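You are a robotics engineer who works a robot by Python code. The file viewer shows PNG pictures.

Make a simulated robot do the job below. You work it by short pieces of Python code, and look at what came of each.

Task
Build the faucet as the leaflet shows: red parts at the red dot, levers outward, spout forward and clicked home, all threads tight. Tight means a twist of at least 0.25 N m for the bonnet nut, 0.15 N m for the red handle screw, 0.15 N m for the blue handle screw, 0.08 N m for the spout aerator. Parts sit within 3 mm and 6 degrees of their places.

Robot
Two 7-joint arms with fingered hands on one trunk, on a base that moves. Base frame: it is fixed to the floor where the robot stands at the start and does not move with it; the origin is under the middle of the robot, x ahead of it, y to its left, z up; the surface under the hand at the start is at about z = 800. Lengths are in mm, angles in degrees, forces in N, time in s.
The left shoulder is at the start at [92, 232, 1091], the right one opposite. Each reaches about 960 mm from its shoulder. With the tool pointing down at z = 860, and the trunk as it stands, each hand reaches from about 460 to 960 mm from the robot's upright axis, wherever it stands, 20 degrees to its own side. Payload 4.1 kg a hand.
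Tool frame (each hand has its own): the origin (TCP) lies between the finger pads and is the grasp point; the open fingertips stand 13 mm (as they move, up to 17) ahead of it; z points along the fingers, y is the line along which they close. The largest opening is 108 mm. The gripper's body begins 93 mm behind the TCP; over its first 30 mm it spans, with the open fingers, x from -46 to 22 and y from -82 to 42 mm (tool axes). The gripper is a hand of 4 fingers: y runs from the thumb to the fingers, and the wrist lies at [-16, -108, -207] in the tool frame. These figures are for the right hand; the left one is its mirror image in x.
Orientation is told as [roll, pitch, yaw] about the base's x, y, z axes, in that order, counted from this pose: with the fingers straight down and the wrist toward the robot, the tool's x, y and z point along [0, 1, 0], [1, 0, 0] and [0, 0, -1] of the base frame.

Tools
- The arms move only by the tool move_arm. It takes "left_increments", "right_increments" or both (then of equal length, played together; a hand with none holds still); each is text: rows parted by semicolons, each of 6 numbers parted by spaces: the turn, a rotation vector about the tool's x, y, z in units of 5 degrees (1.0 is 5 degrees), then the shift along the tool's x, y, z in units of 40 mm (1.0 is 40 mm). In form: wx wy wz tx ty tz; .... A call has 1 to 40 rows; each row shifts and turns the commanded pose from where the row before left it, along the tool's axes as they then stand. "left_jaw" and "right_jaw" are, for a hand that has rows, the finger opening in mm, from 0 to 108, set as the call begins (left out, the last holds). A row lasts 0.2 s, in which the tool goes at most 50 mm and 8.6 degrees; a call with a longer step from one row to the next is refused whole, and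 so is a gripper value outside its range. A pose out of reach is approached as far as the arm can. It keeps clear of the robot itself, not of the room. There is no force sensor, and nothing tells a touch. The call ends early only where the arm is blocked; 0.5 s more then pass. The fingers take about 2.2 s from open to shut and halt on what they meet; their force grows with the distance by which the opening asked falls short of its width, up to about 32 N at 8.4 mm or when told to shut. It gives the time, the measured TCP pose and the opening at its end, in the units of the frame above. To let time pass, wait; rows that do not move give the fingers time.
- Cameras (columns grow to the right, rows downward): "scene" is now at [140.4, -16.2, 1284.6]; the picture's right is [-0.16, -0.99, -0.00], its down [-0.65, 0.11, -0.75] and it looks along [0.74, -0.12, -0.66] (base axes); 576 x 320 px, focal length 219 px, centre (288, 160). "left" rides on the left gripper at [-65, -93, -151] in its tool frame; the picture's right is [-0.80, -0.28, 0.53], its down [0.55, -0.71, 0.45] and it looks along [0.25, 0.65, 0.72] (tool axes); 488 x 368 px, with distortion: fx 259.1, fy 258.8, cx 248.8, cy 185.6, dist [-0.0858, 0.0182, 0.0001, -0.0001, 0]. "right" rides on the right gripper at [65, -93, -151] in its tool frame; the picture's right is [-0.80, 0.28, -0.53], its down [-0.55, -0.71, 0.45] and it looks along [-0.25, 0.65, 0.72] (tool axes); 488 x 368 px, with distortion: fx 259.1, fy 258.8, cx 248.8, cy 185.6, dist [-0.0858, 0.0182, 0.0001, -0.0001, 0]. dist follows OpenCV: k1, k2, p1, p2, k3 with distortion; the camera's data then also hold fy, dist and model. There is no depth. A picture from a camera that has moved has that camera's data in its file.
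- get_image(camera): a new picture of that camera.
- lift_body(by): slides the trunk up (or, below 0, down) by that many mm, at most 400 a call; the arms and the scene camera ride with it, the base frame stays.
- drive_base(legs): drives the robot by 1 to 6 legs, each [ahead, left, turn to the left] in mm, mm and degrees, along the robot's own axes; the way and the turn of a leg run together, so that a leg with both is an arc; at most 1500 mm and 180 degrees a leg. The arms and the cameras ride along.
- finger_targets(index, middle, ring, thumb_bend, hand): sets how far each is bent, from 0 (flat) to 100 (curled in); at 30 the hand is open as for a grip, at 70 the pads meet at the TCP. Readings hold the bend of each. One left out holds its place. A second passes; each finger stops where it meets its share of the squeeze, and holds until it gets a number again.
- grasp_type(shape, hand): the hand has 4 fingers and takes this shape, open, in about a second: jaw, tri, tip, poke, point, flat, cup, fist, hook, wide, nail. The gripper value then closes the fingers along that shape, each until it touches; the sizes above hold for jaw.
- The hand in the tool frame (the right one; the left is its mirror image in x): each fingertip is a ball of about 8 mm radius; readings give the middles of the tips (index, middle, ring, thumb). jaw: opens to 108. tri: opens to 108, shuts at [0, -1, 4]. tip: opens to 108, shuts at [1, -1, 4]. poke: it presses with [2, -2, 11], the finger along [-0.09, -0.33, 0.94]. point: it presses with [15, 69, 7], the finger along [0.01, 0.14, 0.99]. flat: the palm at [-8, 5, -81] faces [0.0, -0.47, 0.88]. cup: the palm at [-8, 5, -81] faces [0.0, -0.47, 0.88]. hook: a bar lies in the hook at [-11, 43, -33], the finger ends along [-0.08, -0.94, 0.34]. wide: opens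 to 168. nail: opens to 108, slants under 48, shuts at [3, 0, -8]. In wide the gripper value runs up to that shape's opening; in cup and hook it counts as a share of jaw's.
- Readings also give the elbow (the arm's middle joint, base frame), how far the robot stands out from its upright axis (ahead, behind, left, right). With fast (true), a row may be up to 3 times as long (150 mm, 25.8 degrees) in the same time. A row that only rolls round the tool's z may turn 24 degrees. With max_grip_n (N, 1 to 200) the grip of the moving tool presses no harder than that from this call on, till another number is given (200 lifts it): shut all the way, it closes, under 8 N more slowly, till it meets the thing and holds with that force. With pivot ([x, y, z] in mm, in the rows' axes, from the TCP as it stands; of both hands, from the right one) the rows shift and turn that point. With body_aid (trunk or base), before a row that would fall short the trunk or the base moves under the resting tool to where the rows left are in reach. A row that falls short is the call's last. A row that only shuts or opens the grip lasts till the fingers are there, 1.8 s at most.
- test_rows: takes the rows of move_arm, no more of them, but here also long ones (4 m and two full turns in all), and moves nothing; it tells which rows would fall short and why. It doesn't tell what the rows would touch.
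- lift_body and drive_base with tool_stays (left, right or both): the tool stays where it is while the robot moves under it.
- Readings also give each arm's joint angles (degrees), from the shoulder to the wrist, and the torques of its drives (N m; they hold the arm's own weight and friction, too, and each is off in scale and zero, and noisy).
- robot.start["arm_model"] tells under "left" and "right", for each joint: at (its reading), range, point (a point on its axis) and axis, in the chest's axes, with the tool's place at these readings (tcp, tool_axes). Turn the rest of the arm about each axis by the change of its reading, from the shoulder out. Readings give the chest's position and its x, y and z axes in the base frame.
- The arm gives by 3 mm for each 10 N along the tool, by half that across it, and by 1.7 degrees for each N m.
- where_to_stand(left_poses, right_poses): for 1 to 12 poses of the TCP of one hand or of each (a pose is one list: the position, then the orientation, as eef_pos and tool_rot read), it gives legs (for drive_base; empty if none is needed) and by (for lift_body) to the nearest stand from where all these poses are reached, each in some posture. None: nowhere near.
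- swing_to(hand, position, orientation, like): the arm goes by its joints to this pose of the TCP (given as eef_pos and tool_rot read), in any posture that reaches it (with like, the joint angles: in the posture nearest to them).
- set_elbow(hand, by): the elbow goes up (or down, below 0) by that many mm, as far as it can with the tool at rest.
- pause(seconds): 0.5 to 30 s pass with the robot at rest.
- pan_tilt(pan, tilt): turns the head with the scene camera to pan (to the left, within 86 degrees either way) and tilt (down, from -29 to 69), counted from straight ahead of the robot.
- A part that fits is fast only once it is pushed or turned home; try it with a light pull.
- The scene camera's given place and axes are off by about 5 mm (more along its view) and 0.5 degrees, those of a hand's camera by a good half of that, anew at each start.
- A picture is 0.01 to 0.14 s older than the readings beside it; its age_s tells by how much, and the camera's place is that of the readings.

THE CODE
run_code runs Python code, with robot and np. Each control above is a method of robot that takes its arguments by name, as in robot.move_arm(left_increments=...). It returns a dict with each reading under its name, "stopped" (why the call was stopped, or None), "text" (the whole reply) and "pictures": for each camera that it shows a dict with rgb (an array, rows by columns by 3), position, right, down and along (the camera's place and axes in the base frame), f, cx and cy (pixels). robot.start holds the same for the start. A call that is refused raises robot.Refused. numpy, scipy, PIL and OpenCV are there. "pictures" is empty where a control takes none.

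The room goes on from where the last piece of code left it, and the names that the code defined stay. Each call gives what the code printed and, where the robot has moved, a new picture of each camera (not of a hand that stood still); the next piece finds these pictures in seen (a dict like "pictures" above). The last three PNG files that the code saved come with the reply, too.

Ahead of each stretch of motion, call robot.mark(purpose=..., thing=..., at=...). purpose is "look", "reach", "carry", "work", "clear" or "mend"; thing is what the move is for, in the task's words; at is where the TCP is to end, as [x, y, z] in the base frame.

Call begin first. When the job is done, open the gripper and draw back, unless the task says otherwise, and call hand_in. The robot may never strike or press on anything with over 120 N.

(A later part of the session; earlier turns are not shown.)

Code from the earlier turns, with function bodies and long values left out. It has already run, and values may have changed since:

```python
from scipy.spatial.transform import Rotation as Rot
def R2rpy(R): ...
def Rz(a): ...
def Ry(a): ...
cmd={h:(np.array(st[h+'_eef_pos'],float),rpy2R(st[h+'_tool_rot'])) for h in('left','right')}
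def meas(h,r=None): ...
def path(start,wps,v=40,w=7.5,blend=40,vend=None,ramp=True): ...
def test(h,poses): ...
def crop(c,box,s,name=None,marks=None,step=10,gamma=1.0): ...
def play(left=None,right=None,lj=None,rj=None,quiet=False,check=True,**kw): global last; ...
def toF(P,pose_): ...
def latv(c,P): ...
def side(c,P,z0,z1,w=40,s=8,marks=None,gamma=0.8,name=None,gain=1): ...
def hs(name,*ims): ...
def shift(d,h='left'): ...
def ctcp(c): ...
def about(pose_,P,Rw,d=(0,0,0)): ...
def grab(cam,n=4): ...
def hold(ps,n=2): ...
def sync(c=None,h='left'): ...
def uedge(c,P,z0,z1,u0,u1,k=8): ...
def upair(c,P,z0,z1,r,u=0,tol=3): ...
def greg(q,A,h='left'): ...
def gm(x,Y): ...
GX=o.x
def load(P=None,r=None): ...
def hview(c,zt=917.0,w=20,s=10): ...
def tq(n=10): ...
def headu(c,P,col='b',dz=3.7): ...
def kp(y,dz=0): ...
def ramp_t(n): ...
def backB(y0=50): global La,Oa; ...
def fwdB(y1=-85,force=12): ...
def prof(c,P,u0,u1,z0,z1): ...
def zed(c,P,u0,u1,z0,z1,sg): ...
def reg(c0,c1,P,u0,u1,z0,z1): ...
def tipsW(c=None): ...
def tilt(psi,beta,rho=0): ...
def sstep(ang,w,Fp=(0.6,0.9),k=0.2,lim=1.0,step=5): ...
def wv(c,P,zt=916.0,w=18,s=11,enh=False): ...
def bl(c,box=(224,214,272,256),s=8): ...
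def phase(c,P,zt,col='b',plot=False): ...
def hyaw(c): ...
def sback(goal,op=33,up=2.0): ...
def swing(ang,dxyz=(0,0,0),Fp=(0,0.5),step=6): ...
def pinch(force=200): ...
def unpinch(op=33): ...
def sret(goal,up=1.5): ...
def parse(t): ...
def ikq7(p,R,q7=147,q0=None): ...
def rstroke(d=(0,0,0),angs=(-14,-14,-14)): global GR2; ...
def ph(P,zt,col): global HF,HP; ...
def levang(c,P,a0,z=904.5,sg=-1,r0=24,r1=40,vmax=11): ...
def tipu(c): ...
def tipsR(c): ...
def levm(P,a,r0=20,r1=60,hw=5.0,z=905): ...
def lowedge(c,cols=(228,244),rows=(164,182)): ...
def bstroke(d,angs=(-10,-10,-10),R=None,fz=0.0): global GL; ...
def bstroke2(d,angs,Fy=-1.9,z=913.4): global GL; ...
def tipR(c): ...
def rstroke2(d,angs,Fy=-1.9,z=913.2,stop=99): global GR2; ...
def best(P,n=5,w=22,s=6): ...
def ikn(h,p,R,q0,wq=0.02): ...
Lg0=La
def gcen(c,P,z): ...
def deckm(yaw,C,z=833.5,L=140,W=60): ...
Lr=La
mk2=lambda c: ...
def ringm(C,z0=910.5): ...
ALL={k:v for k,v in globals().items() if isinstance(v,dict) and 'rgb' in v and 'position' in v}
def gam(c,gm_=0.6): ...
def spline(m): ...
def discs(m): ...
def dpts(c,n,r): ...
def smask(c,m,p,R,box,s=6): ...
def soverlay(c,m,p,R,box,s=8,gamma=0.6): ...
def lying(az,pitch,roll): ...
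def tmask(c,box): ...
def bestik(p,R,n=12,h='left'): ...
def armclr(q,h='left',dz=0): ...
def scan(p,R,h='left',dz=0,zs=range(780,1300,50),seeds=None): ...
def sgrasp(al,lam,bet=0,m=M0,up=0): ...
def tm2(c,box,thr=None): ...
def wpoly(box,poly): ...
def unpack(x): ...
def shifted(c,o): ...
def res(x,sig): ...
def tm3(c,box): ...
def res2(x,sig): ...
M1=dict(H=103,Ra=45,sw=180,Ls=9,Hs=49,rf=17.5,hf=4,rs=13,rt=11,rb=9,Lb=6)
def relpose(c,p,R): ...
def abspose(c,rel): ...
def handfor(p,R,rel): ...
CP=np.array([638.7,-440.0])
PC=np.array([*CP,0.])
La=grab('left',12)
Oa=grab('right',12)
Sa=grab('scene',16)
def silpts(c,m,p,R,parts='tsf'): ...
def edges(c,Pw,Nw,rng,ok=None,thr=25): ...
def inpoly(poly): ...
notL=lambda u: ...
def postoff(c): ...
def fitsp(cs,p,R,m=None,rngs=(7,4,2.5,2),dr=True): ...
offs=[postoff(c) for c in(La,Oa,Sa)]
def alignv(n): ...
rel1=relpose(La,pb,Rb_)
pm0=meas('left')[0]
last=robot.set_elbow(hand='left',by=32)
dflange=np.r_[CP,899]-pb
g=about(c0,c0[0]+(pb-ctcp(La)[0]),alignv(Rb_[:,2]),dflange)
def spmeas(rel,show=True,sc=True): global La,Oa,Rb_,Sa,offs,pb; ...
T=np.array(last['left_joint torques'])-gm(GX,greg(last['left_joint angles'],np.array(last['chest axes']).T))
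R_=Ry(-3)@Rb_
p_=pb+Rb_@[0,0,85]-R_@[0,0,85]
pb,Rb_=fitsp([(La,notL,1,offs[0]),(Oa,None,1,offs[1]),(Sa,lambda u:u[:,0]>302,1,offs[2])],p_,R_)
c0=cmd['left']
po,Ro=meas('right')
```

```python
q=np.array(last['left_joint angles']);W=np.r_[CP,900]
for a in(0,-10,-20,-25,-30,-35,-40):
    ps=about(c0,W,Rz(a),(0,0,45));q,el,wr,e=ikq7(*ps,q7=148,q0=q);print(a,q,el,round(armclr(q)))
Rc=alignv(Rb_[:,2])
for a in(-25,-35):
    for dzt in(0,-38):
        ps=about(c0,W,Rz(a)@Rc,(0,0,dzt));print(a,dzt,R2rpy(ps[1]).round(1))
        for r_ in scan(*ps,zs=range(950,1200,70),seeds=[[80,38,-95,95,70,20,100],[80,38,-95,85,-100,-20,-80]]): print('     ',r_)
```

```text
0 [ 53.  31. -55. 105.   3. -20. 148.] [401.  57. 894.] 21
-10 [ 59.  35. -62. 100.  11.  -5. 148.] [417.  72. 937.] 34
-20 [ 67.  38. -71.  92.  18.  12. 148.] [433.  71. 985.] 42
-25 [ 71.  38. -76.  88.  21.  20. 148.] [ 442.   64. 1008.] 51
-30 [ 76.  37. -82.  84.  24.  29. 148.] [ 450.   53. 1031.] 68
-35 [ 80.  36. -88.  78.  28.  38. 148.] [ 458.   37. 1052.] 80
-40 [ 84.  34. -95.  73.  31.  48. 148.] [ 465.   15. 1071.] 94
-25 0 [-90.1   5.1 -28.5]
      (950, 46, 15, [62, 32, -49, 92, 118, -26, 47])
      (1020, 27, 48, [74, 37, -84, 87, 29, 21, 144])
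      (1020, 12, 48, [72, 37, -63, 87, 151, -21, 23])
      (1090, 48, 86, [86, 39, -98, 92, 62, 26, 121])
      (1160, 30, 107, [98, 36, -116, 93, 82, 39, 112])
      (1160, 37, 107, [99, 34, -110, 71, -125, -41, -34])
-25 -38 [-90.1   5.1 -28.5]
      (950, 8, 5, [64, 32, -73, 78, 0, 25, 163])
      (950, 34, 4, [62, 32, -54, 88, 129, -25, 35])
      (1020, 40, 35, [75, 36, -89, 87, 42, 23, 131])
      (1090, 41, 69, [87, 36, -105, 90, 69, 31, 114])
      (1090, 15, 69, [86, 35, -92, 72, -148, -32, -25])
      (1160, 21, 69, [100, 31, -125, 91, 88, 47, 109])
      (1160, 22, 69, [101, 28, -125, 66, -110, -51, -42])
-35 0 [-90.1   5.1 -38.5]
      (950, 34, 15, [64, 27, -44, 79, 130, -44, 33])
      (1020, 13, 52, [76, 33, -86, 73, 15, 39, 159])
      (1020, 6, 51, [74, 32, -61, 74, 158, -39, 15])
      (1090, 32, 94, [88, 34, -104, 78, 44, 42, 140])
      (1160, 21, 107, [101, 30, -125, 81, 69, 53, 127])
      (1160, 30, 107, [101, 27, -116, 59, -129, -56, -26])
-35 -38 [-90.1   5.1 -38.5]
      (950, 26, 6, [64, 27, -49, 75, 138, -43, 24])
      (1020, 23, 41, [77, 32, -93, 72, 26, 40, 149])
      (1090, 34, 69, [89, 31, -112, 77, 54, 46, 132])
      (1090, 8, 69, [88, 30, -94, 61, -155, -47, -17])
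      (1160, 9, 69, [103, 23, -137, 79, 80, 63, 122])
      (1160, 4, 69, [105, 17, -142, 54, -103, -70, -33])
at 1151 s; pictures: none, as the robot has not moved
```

```python
robot.mark(purpose='mend',thing='spout',at=[638.7,-440,990])
rel2=relpose(La,pb,Rb_);sync(La);c0=cmd['left']
Rt=Rz(148-183.2)@alignv(Rb_[:,2])@Rb_
g=handfor([*CP,906],Rt,rel2)
w1=about(c0,np.r_[CP,900],Rz(-10),(-2,0,30));w2=(g[0]+[0,0,18],g[1])
full=path(c0,[w1,w2,g],v=16,w=6,blend=10);test('left',full);print(len(full))
play(left=hold(full,1));print(last['left_elbow'],load(),last['left_fingertips'])
def spmeas(rel,show=True):
    global La,Oa,Sa,pb,Rb_,offs
    La=grab('left',12);Oa=grab('right',12);Sa=grab('scene',16)
    p,R=abspose(La,rel);zz=min(880,p[2]-14)
    offs=[upair(c,PC,zz-9,zz,9.5,0,3.0)[2]*latv(c,PC)[0] for c in(La,Oa,Sa)];print('post',[o[:2].round(1) for o in offs])
    p,R=fitsp([(La,notL,1,offs[0])],p,R)
    pb,Rb_=fitsp([(La,notL,1,offs[0]),(Oa,None,1,offs[1]),(Sa,None,1,offs[2])],p,R,rngs=(5,4,2.5,2))
    print('to post',(CP-pb[:2]).round(1))
    if show:
        hs('b.png',soverlay(La,M1,pb+offs[0],Rb_,(80,170,420,368),3),soverlay(Oa,M1,pb+offs[1],Rb_,(150,0,230,140),4),soverlay(Sa,M1,pb+offs[2],Rb_,(270,90,330,180),6))
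        hs('c.png',side(La,PC,840,930,30,7,None,0.6),side(Oa,PC,840,930,30,7,None,0.6),side(Sa,PC,840,930,30,7,None,0.6))
spmeas(rel2)
```

```text
every row is in reach
left fingertips at the last pose, as now bent (base frame): [[650.0, -454.0, 995.0], [650.0, -454.0, 977.0], [680.0, -382.0, 959.0], [626.0, -432.0, 988.0]]
10
left t 1154.1 pos [ 642.3 -439.5  984.9] rot [-90.3, 4.5, -38.9] err [ 2.86 -0.86 -5.54] [-0.12  0.06  0.08] open 14.5 q [ 77  36 -88  77  20  38 154] 
[454.4, 39.6, 1033.4] [ 0.14 -0.41  3.95 -0.41  0.17  0.32] [[-10.0, 14.1, 4.6], [8.4, 15.5, 5.7], [26.5, -5.4, -70.1], [-0.2, -18.2, 1.8]]
post [array([-0.9,  0.2]), array([-0.4, -0. ]), array([-0.1, -0.6])]
n [80] rms 0.17 dr [0.3] flange [ 641.3 -441.2  901.9] lean x,y [-0.7  0.3] az 147.7
n [80, 34, 122] rms 0.32 dr [ 0.2  0.3 -0.2] flange [ 640.8 -442.7  902. ] lean x,y [-0.4  1.2] az 148.1
to post [-2.1  2.7]
at 1154 s; pictures: scene, left, b.png, c.png
```

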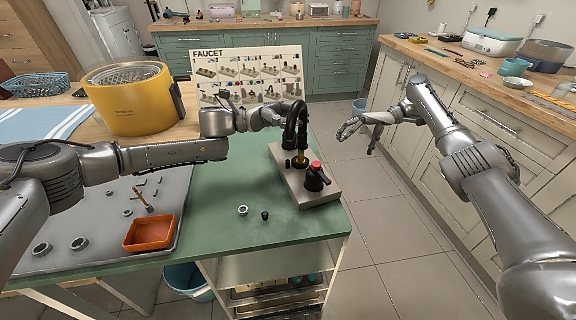

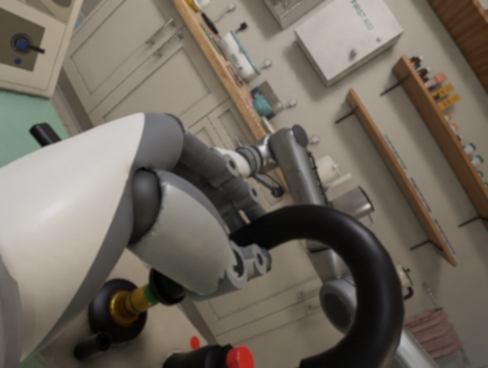

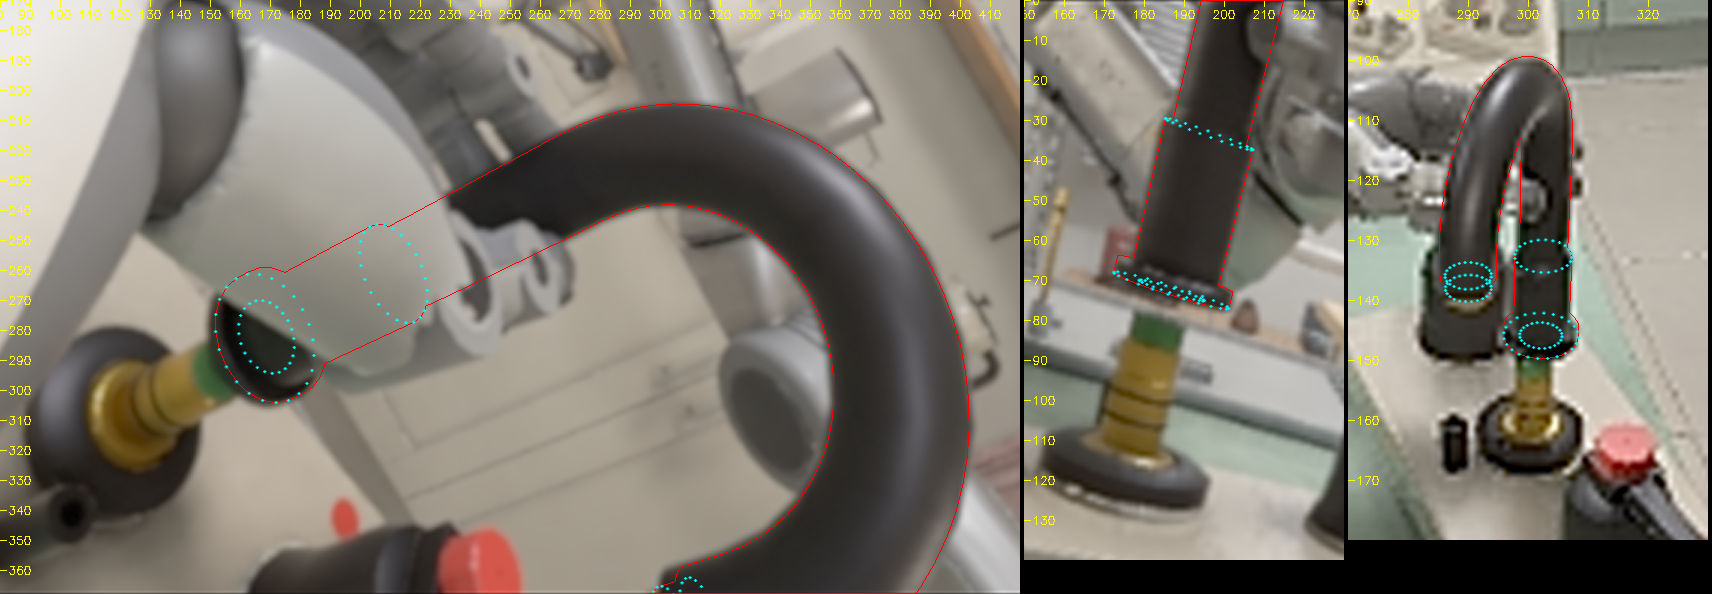

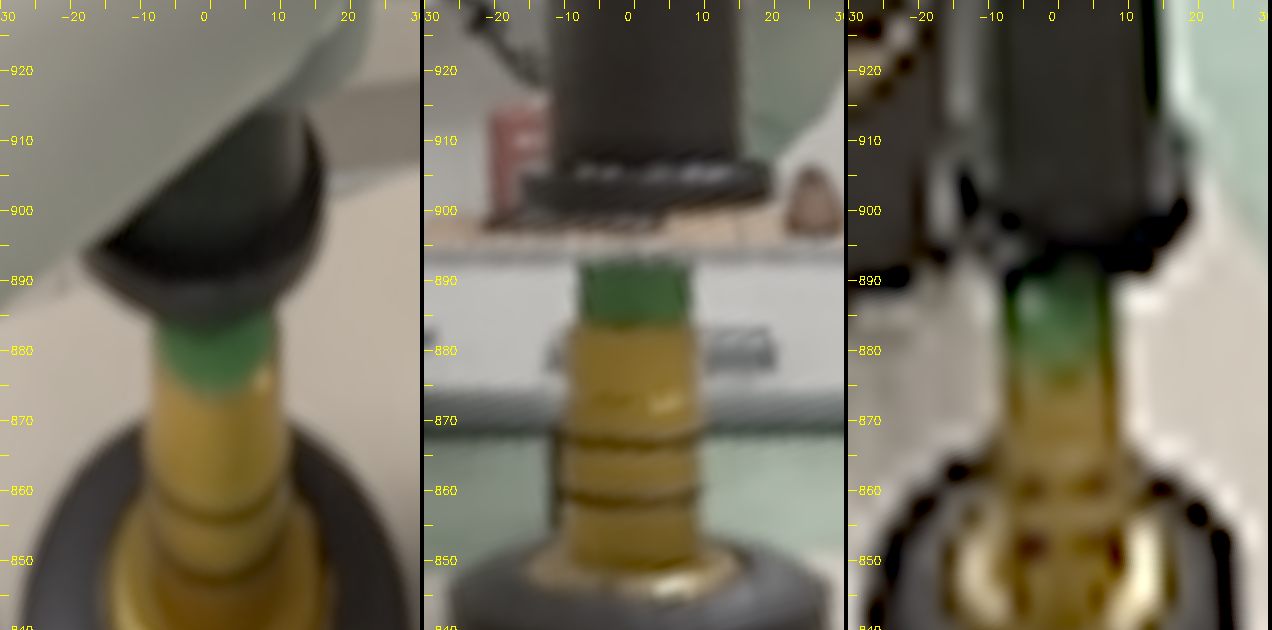

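```python
robot.mark(purpose='carry',thing='spout',at=[640,-437,950])
rel2=relpose(La,pb,Rb_);p0=cmd['left'][0];R_=cmd['left'][1]
play(left=hold(path(cmd['left'],[(p0+[-2,2.4,-3],R_),(p0+[-2,2.4,-6],R_)],v=3,blend=1,ramp=False),1));print(last['left_elbow'],load())
spmeas(rel2)
```

```text
left t 1155.4 pos [ 639.6 -437.5  980.9] rot [-90.3, 4.5, -38.9] err [ 2.16 -1.26 -3.54] [-0.12  0.06  0.08] open 15.1 q [ 76  36 -88  78  20  37 154] 
[456.3, 43.5, 1030.6] [ 3.72 -1.47  3.68 -0.42  0.13 -0.6 ]
post [array([-0.3,  0.1]), array([-0.4, -0. ]), array([-0.1, -0.6])]
n [79] rms 0.17 dr [0.2] flange [ 635.7 -438.3  896. ] lean x,y [ 0.7 -1.7] az 147.7
n [79, 40, 116] rms 0.35 dr [ 0.2  0.3 -0.5] flange [ 635.4 -439.   896.1] lean x,y [ 1. -1.] az 147.2
to post [ 3.3 -1. ]
at 1155 s; pictures: scene, left, b.png, c.png
```

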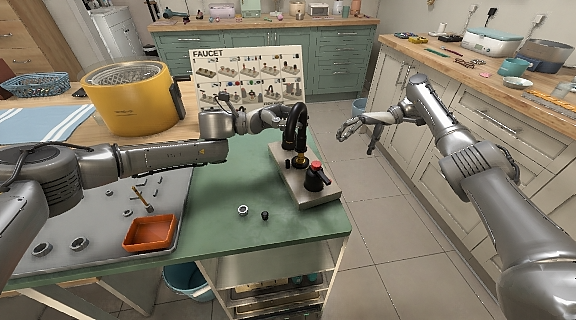

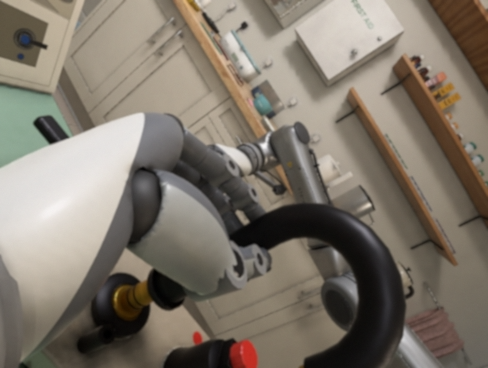

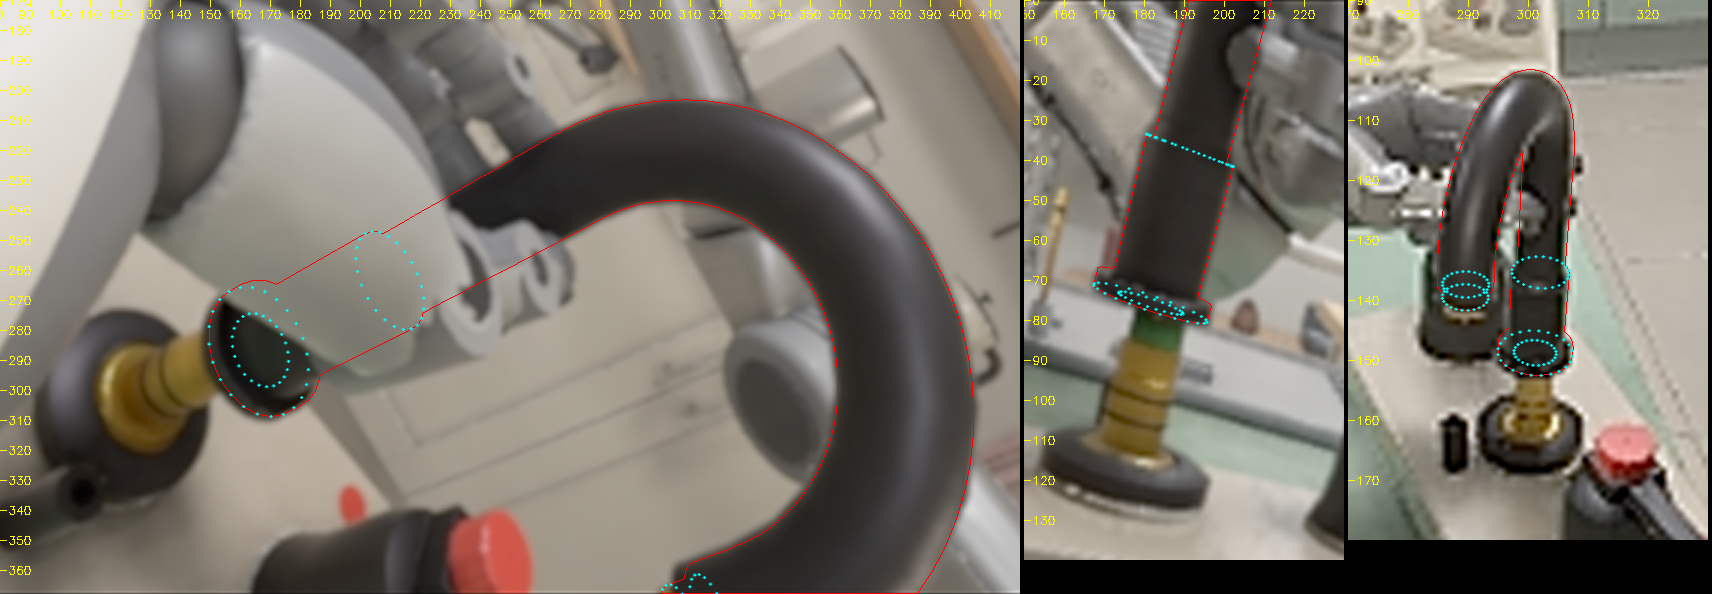

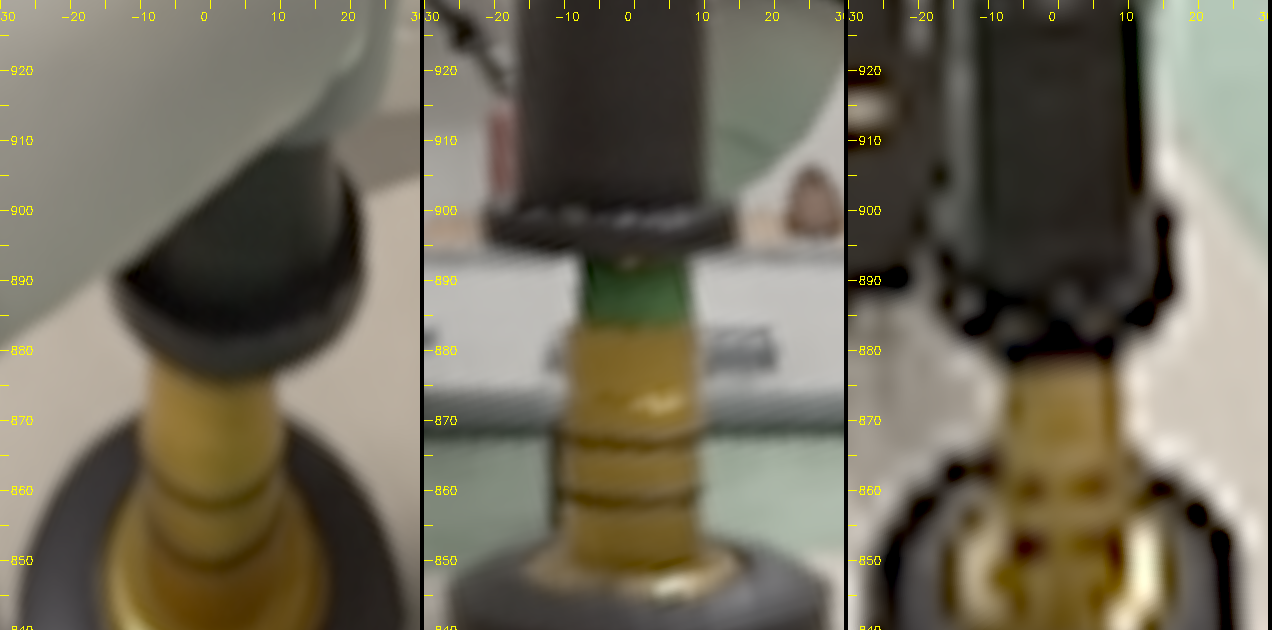

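```python
rel2=relpose(La,pb,Rb_);p0=cmd['left'][0];R_=cmd['left'][1]
play(left=[(p0+[1.5,-0.4,0],R_),(p0+[2.8,-0.7,-0.7],R_),(p0+[2.8,-0.7,-3],R_),(p0+[2.8,-0.7,-6],R_),(p0+[2.8,-0.7,-6],R_)]);print(last['left_elbow'],load())
spmeas(rel2)
```

```text
left t 1156.9 pos [ 641.2 -439.3  974.7] rot [-90.3, 4.5, -38.9] err [ 0.96 -2.36 -3.74] [-0.12  0.06  0.08] open 15.3 q [ 76  35 -88  77  20  38 154] 
[454.4, 37.0, 1026.7] [ 3.74 -1.31  3.83 -0.43  0.13 -0.67]
post [array([-0.,  0.]), array([-0.2, -0. ]), array([-0.1, -0.6])]
n [78] rms 0.2 dr [0.3] flange [ 637.5 -436.3  890.9] lean x,y [ 0.7 -2.6] az 148.2
n [77, 36, 114] rms 0.32 dr [ 0.2  0.3 -0.3] flange [ 638.  -437.5  891.4] lean x,y [ 0.5 -1.6] az 148.3
to post [ 0.7 -2.5]
at 1157 s; pictures: scene, left, b.png, c.png
```

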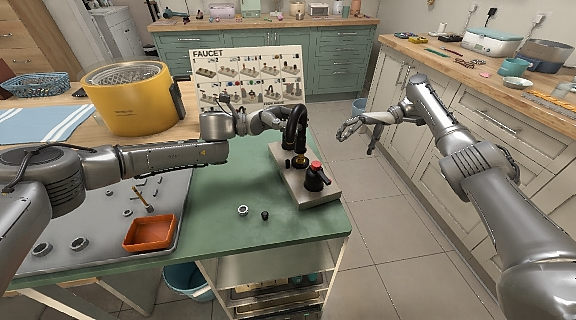

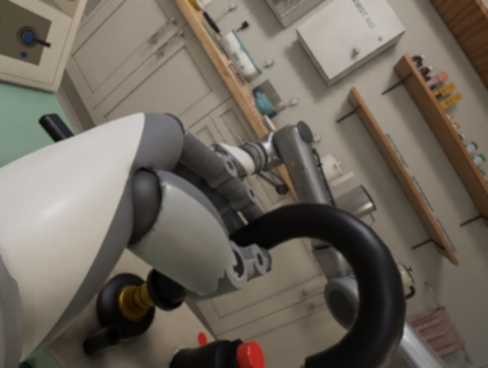

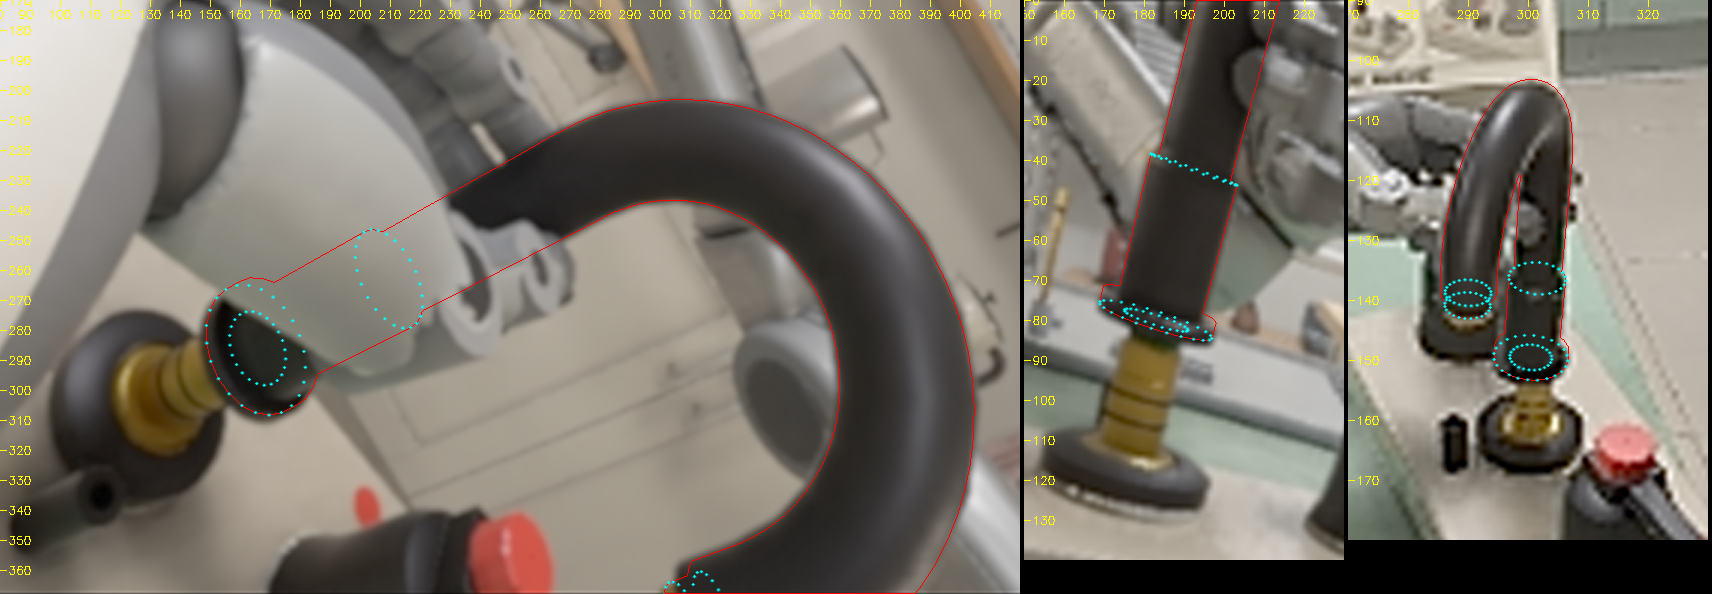

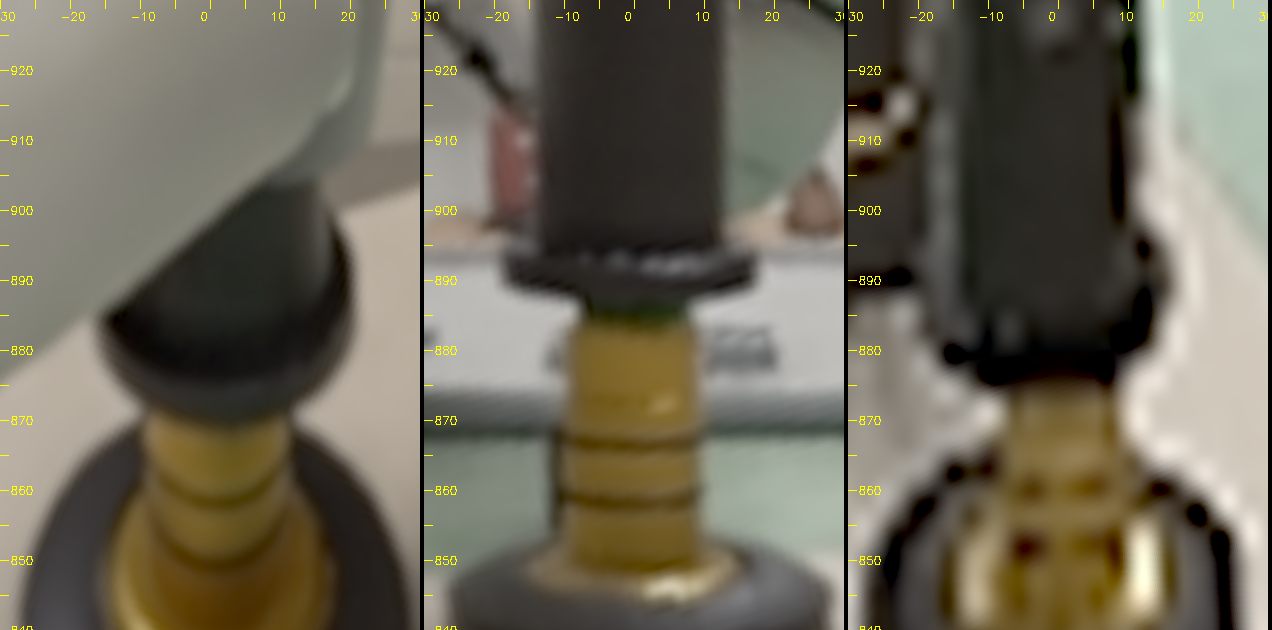

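```python
rel2=relpose(La,pb,Rb_);c0=cmd['left'];A_=alignv(Rb_[:,2])
g=about(c0,c0[0],A_,(0,0,-1.5))
play(left=[g]+[(g[0]-[0,0,d],g[1]) for d in(2,5,8,11,11)]);print(last['left_elbow'],load(),last['left_fingertips'])
def spmeas2(rel):
    global La,Oa,Sa,pb,Rb_
    La=grab('left',12);Oa=grab('right',12);Sa=grab('scene',16);p,R=abspose(La,rel)
    p,R=fitsp([(La,notL,1,np.zeros(3))],p,R)
    pb,Rb_=fitsp([(La,notL,1,np.zeros(3)),(Oa,None,1,offs[1]),(Sa,None,1,offs[2])],p,R,rngs=(5,4,2.5,2));print('to post',(CP-pb[:2]).round(1))
    hs('c.png',side(La,PC,830,920,30,7,None,0.6),side(Oa,PC,830,920,30,7,None,0.6),side(Sa,PC,830,920,30,7,None,0.6))
spmeas2(rel2)
```

```text
left t 1158.6 pos [ 641.4 -440.   963.6] rot [-91.1, 3.1, -39.2] err [ 1.16 -3.06 -2.34] [ 0.03  0.   -0.16] open 15.3 q [ 74  34 -87  75  20  40 152] 
[455.3, 36.3, 1011.9] [-0.42  0.07  4.07 -0.46  0.18  0.49] [[-8.2, 15.0, 3.7], [9.0, 16.3, 4.2], [26.5, -5.4, -70.1], [-0.2, -18.2, 1.8]]
n [75] rms 0.21 dr [0.3] flange [ 638.7 -440.7  877.1] lean x,y [ 0.2 -1.4] az 147.9
n [75, 41, 115] rms 0.38 dr [ 0.2  0.4 -0. ] flange [ 639.3 -441.7  877.5] lean x,y [ 0.  -0.5] az 147.4
to post [-0.6  1.7]
at 1159 s; pictures: scene, left, c.png
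```

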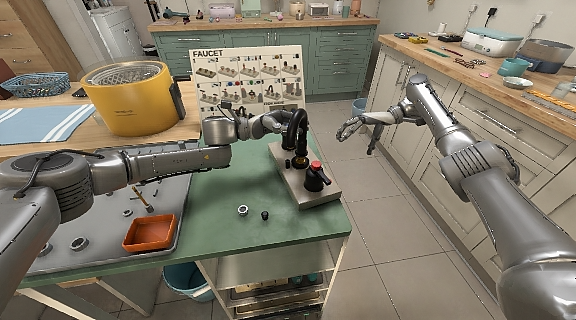

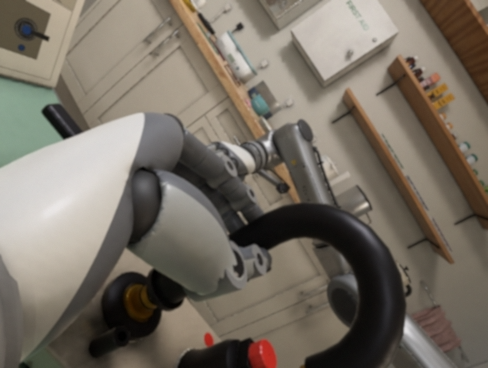

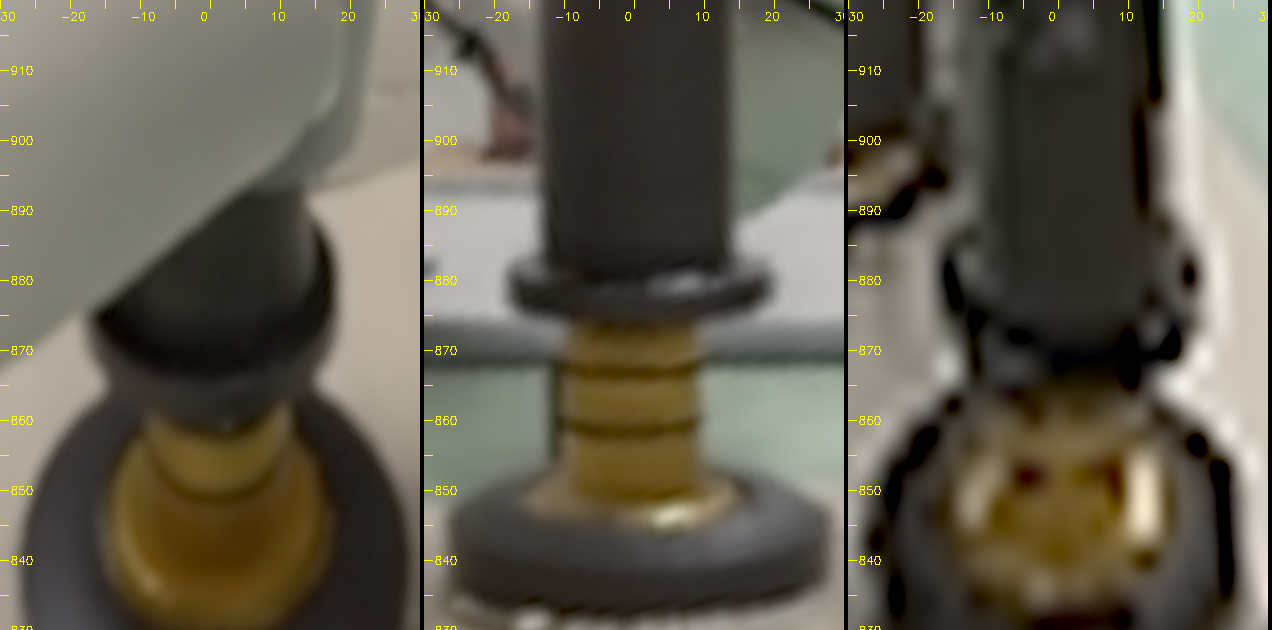

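```python
hs('a.png',crop(Oa,(170,0,330,150),5.5,step=10,gamma=0.7),crop(Sa,(240,95,330,180),9.7,step=10,gamma=0.7))
print(toF([730.8,-421.4,917],meas('left')),(np.array([730.8,-421.4,917])-meas('left')[0])@meas('left')[1])
```

```text
[59.96 42.05 71.74] [ 42.05  59.96 -71.74]
at 1159 s; pictures: a.png
```

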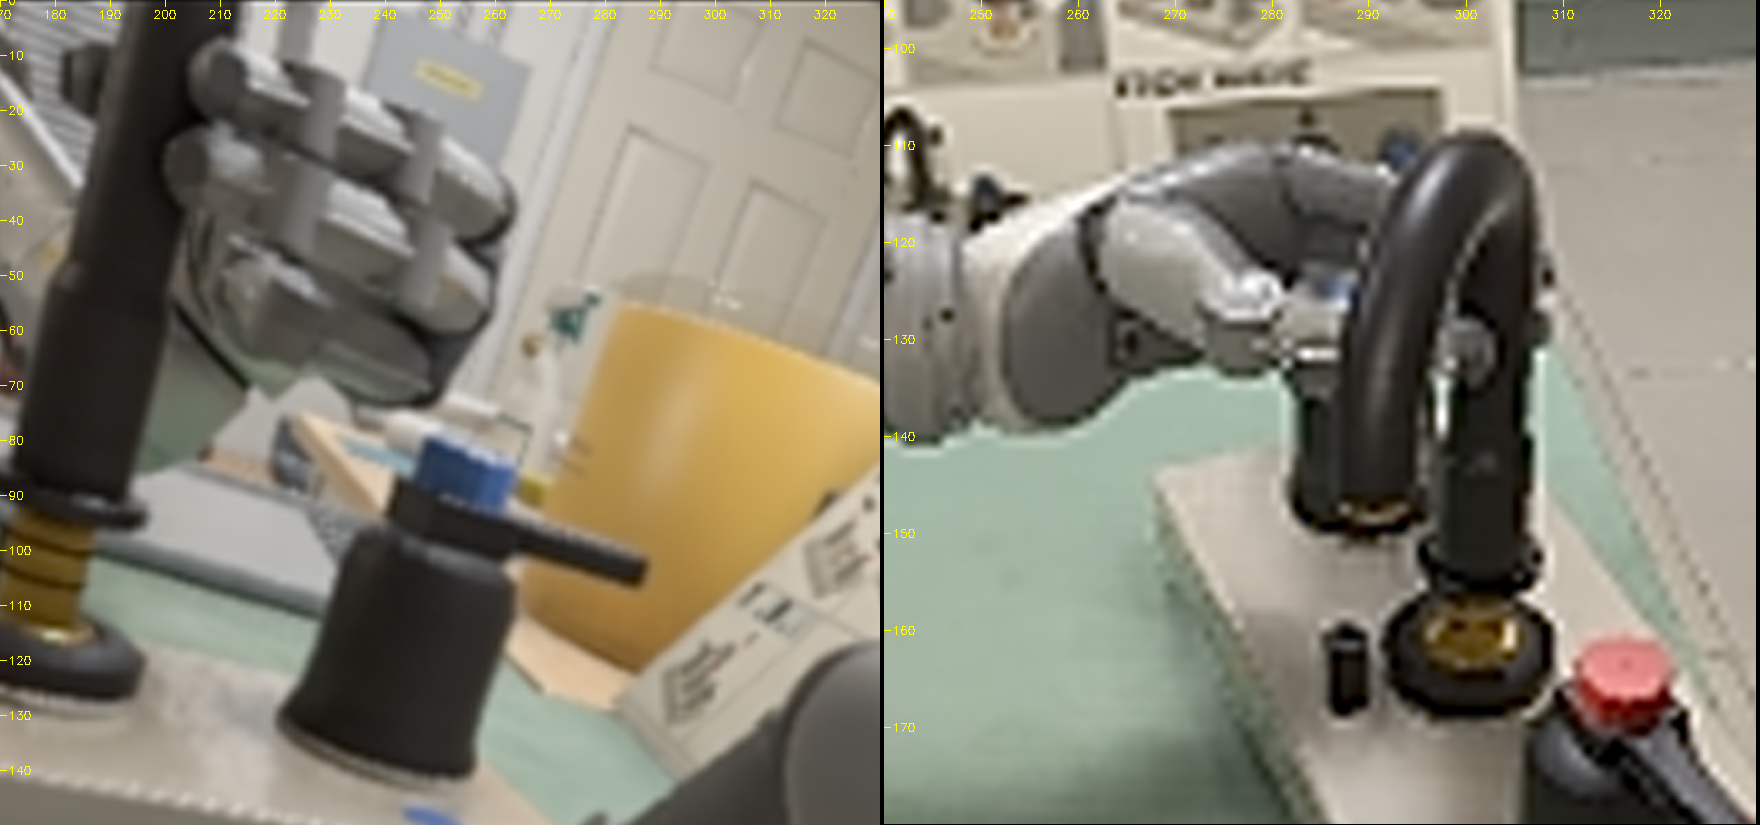

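```python
last=robot.set_elbow(hand='left',by=70);print(last['left_elbow'],last['left_joint angles'],last['left_eef_pos'],load())
rel2=relpose(La,pb,Rb_);c0=cmd['left'];W=c0[0]+(pb+Rb_@[0,0,85]-ctcp(La)[0])
ps_=[about(c0,W,Rz(10*k),(-0.3*k,0.8*k,-9*k)) for k in ramp_t(4)]
play(left=hold(ps_,1));print(last['left_elbow'],load(),last['left_fingertips'])
spmeas2(rel2)
```

```text
[465.4, 22.2, 1080.0] [86.7, 34.6, -105.8, 80.3, 47.8, 43.9, 133.9] [642.4, -440.9, 964.3] [-1.38  0.73 -0.7  -0.1   0.15  0.35]
left t 1161.2 pos [ 641.4 -437.5  962.5] rot [-91.6, 2.5, -29.5] err [ 1.66 -1.61  5.56] [-0.7  -0.27 -0.44] open 15.6 q [ 79  39 -94  92  55  26 121] 
[451.4, 58.6, 1052.8] [ -6.54   4.69 -21.4   -0.39   0.26  -0.07] [[-9.6, 15.4, 4.1], [12.2, 15.8, 5.0], [26.5, -5.4, -70.1], [0.1, -16.8, 2.8]]
n [81] rms 0.16 dr [0.2] flange [ 639.2 -440.3  880. ] lean x,y [0.2 0.5] az 156.6
n [76, 37, 112] rms 0.34 dr [ 0.3  0.5 -0.4] flange [ 641.4 -440.8  881. ] lean x,y [-1.1  0.6] az 156.8
to post [-2.7  0.8]
at 1161 s; pictures: scene, left, c.png
```

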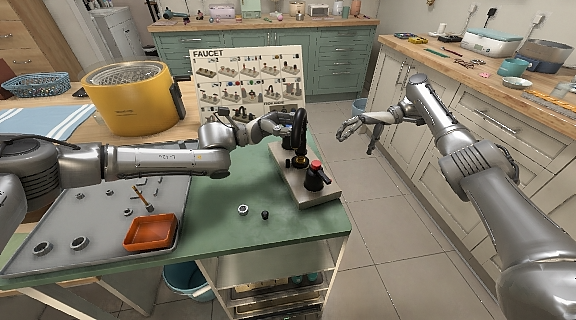

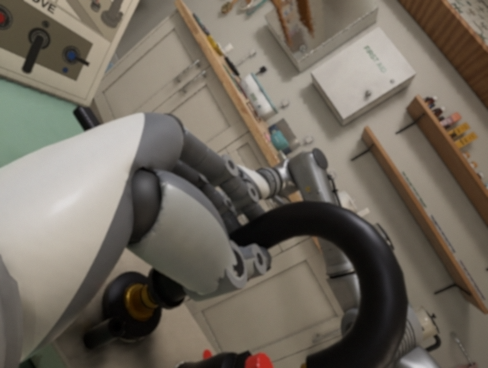

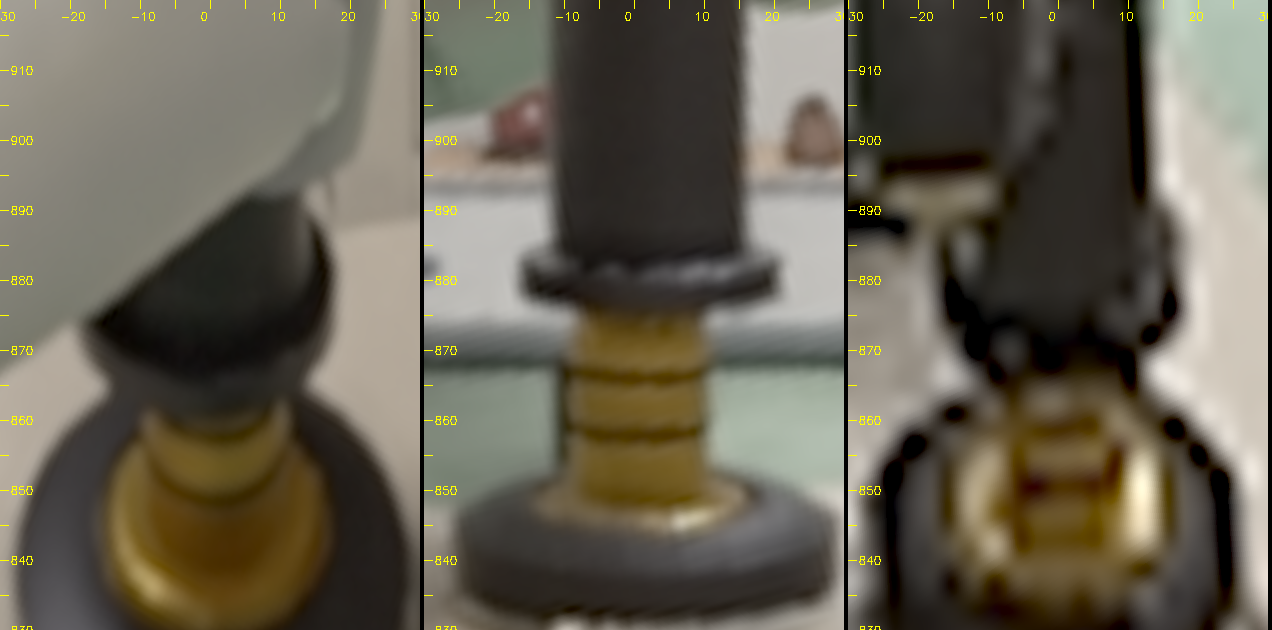

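```python
rel3=relpose(La,pb,Rb_);print(rel2[0],rel3[0],np.degrees(Rot.from_matrix(rel3[1]@rel2[1].T).as_rotvec()),ctcp(La)[0])
T=np.array(last['left_joint torques'])-gm(GX,greg(last['left_joint angles'],np.array(last['chest axes']).T));print(T.round(2))
print(upair(Oa,PC,855,864,9.5,0,3),upair(Oa,PC,890,915,13.2,2,3),upair(Oa,PC,920,925,13.2,2,3),upair(Oa,PC,935,950,11,1,3))
print(upair(Sa,PC,853,860,9.5,0,3),uedge(Sa,PC,895,915,9,18))
hs('a.png',crop(Oa,(170,0,330,150),5,step=10,gamma=0.7),crop(Lg0,(75,312,125,365),14,gamma=0.4))
hs('b.png',crop(Lr,(275,55,302,86),22,gamma=0.35),crop(ALL['L4'],(150,125,200,165),17,gamma=0.35))
```

```text
[84.86  3.5  -0.31] [82.5   6.09  0.37] [0.46 0.19 0.97] [ 640.52 -437.23  963.65]
[-15.16  -2.61 -12.01   1.23  -0.93  -3.2   -0.52]
(-11.5, 10.8, -0.35) (-11.9, 16.1, 2.1) (-11.8, 15.4, 1.8) (-9.7, 13.2, 1.75)
(-7.7, 10.2, 1.25) 13.7
at 1161 s; pictures: a.png, b.png
```

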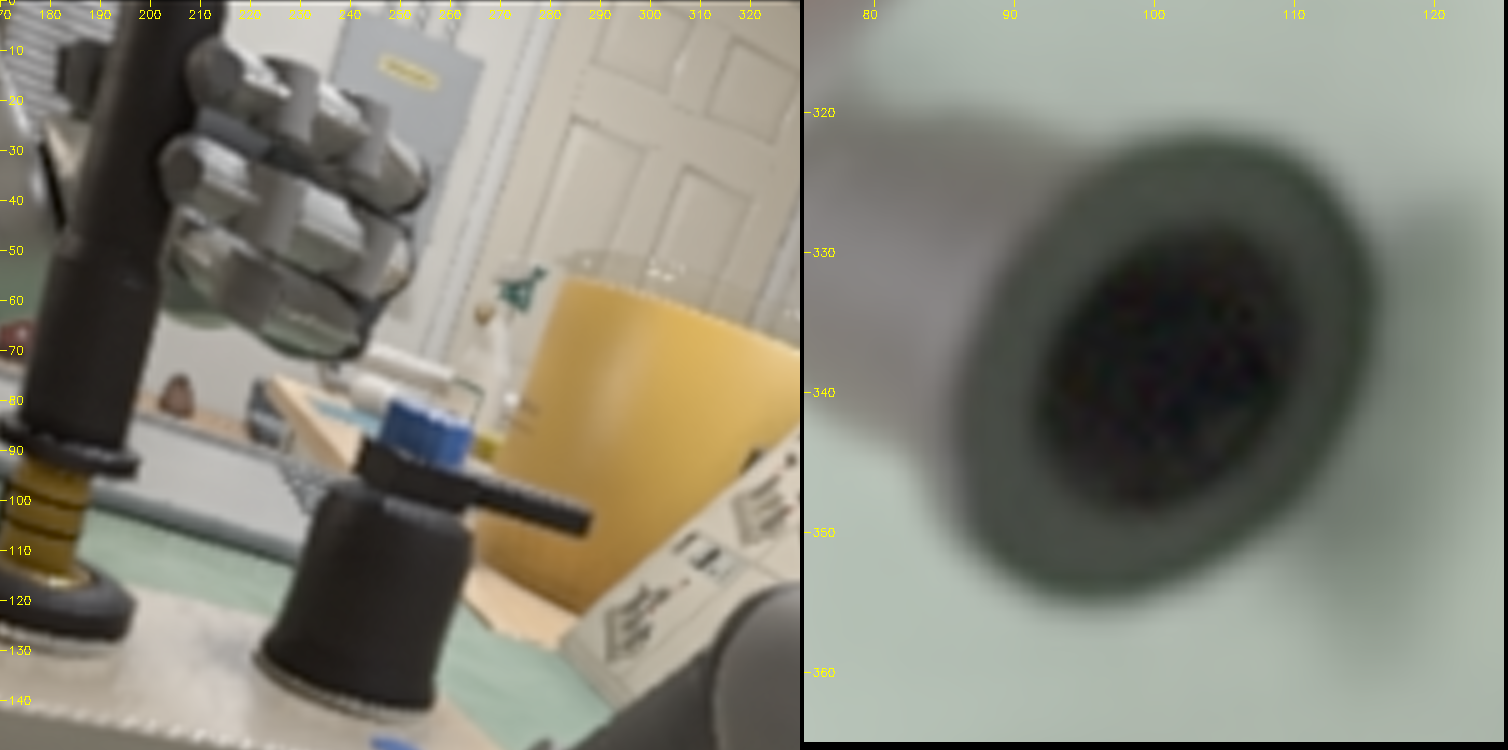

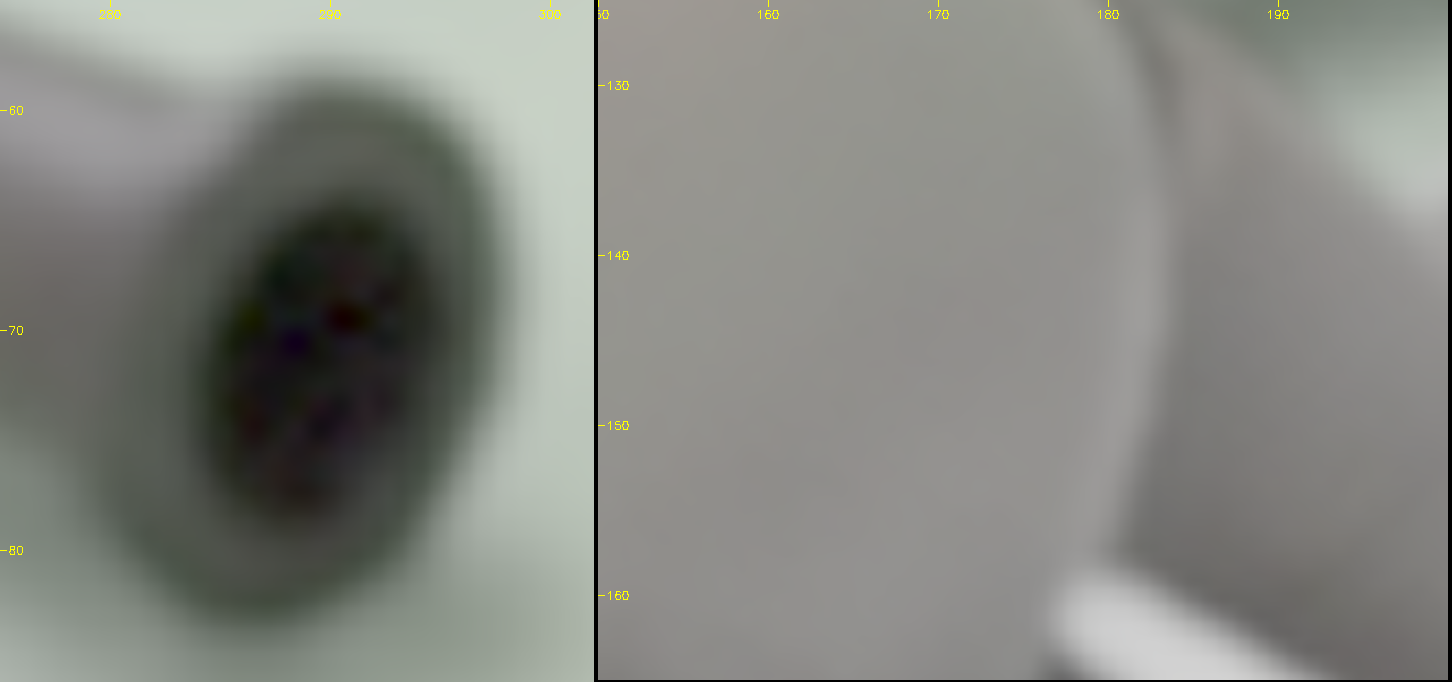

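```python
robot.mark(purpose='mend',thing='spout',at=[640,-437,965])
play(left=hold([shift((0,0,4)),shift((-0.3,0,7.5)),shift((-1.0,0,9))],1));print(last['left_elbow'],load(),last['left_fingertips'])
spmeas2(rel3);print(upair(Oa,PC,853,857,9.5,0.5,2),upair(Oa,PC,890,915,13.2,1,3))
```

```text
left t 1162.5 pos [ 638.3 -438.6  963. ] rot [-91.1, 2.8, -29.4] err [-0.44 -2.71 -2.94] [-0.12 -0.26 -0.36] open 16.1 q [ 79  40 -93  93  55  25 120] 
[451.7, 66.2, 1052.9] [-2.27  0.2   3.39 -0.21  0.22  0.8 ] [[-9.6, 15.4, 4.1], [13.0, 16.4, 3.8], [26.5, -5.4, -70.1], [0.1, -16.8, 2.8]]
n [80] rms 0.18 dr [0.3] flange [ 637.5 -438.   878.2] lean x,y [-0.2 -1.3] az 157.9
n [81, 39, 102] rms 0.28 dr [ 0.2  0.4 -0.6] flange [ 638.  -439.7  878.7] lean x,y [-0.6 -0.7] az 157.6
to post [ 0.7 -0.3]
(-10.2, 9.7, -0.25) (-14.8, 12.8, -1.0)
at 1163 s; pictures: scene, c.png
```

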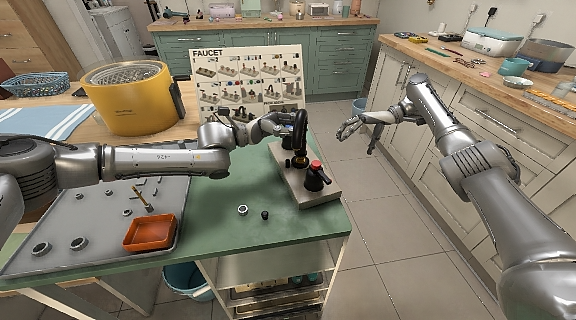

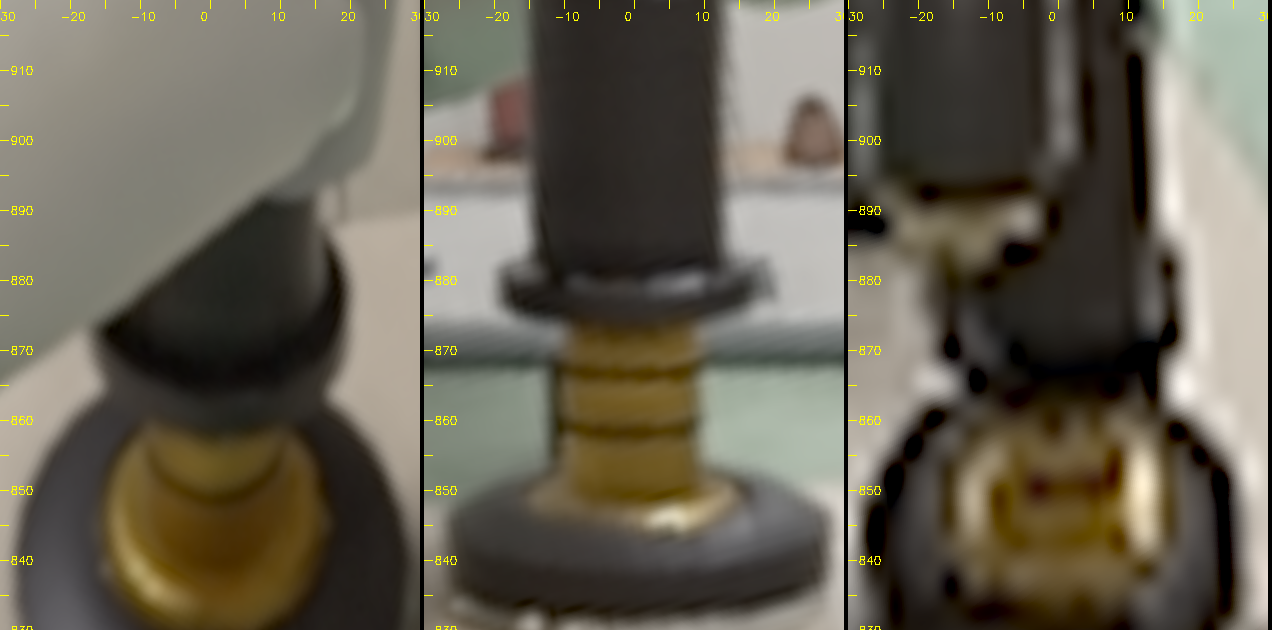

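```python
robot.mark(purpose='carry',thing='spout',at=[639,-438,950])
for i,d in enumerate([(0.5,0,-4),(0,0,-5),(0,0,-5),(0,0,-5)]):
    play(left=hold(path(cmd['left'],[shift(d)],v=2.5,ramp=False),1),quiet=True);w=load();print(last['left_eef_pos'],last['left_elbow'],w)
    if w[2]<0.5:break
spmeas2(rel3)
```

```text
[640.9, -438.2, 958.8] [449.8, 61.7, 1049.6] [-0.86  0.38  3.42 -0.18  0.09  0.79]
[642.0, -438.0, 953.0] [451.0, 62.5, 1046.0] [-2.23 -0.55  4.01 -0.08  0.13  1.35]
[641.8, -439.0, 948.4] [453.2, 60.5, 1042.3] [-1.39 -1.09  3.68 -0.15  0.14  1.04]
[639.3, -438.8, 942.4] [450.4, 59.3, 1038.3] [-0.55 -0.9   3.2  -0.23  0.12  0.57]
n [77] rms 0.17 dr [0.3] flange [ 638.3 -435.2  858.2] lean x,y [-0.5 -2.8] az 158.1
n [78, 53, 105] rms 0.36 dr [ 0.2  0.3 -0.5] flange [ 638.5 -440.7  858.9] lean x,y [-0.6  0.1] az 158.3
to post [0.2 0.7]
at 1167 s; pictures: scene, left, c.png
```

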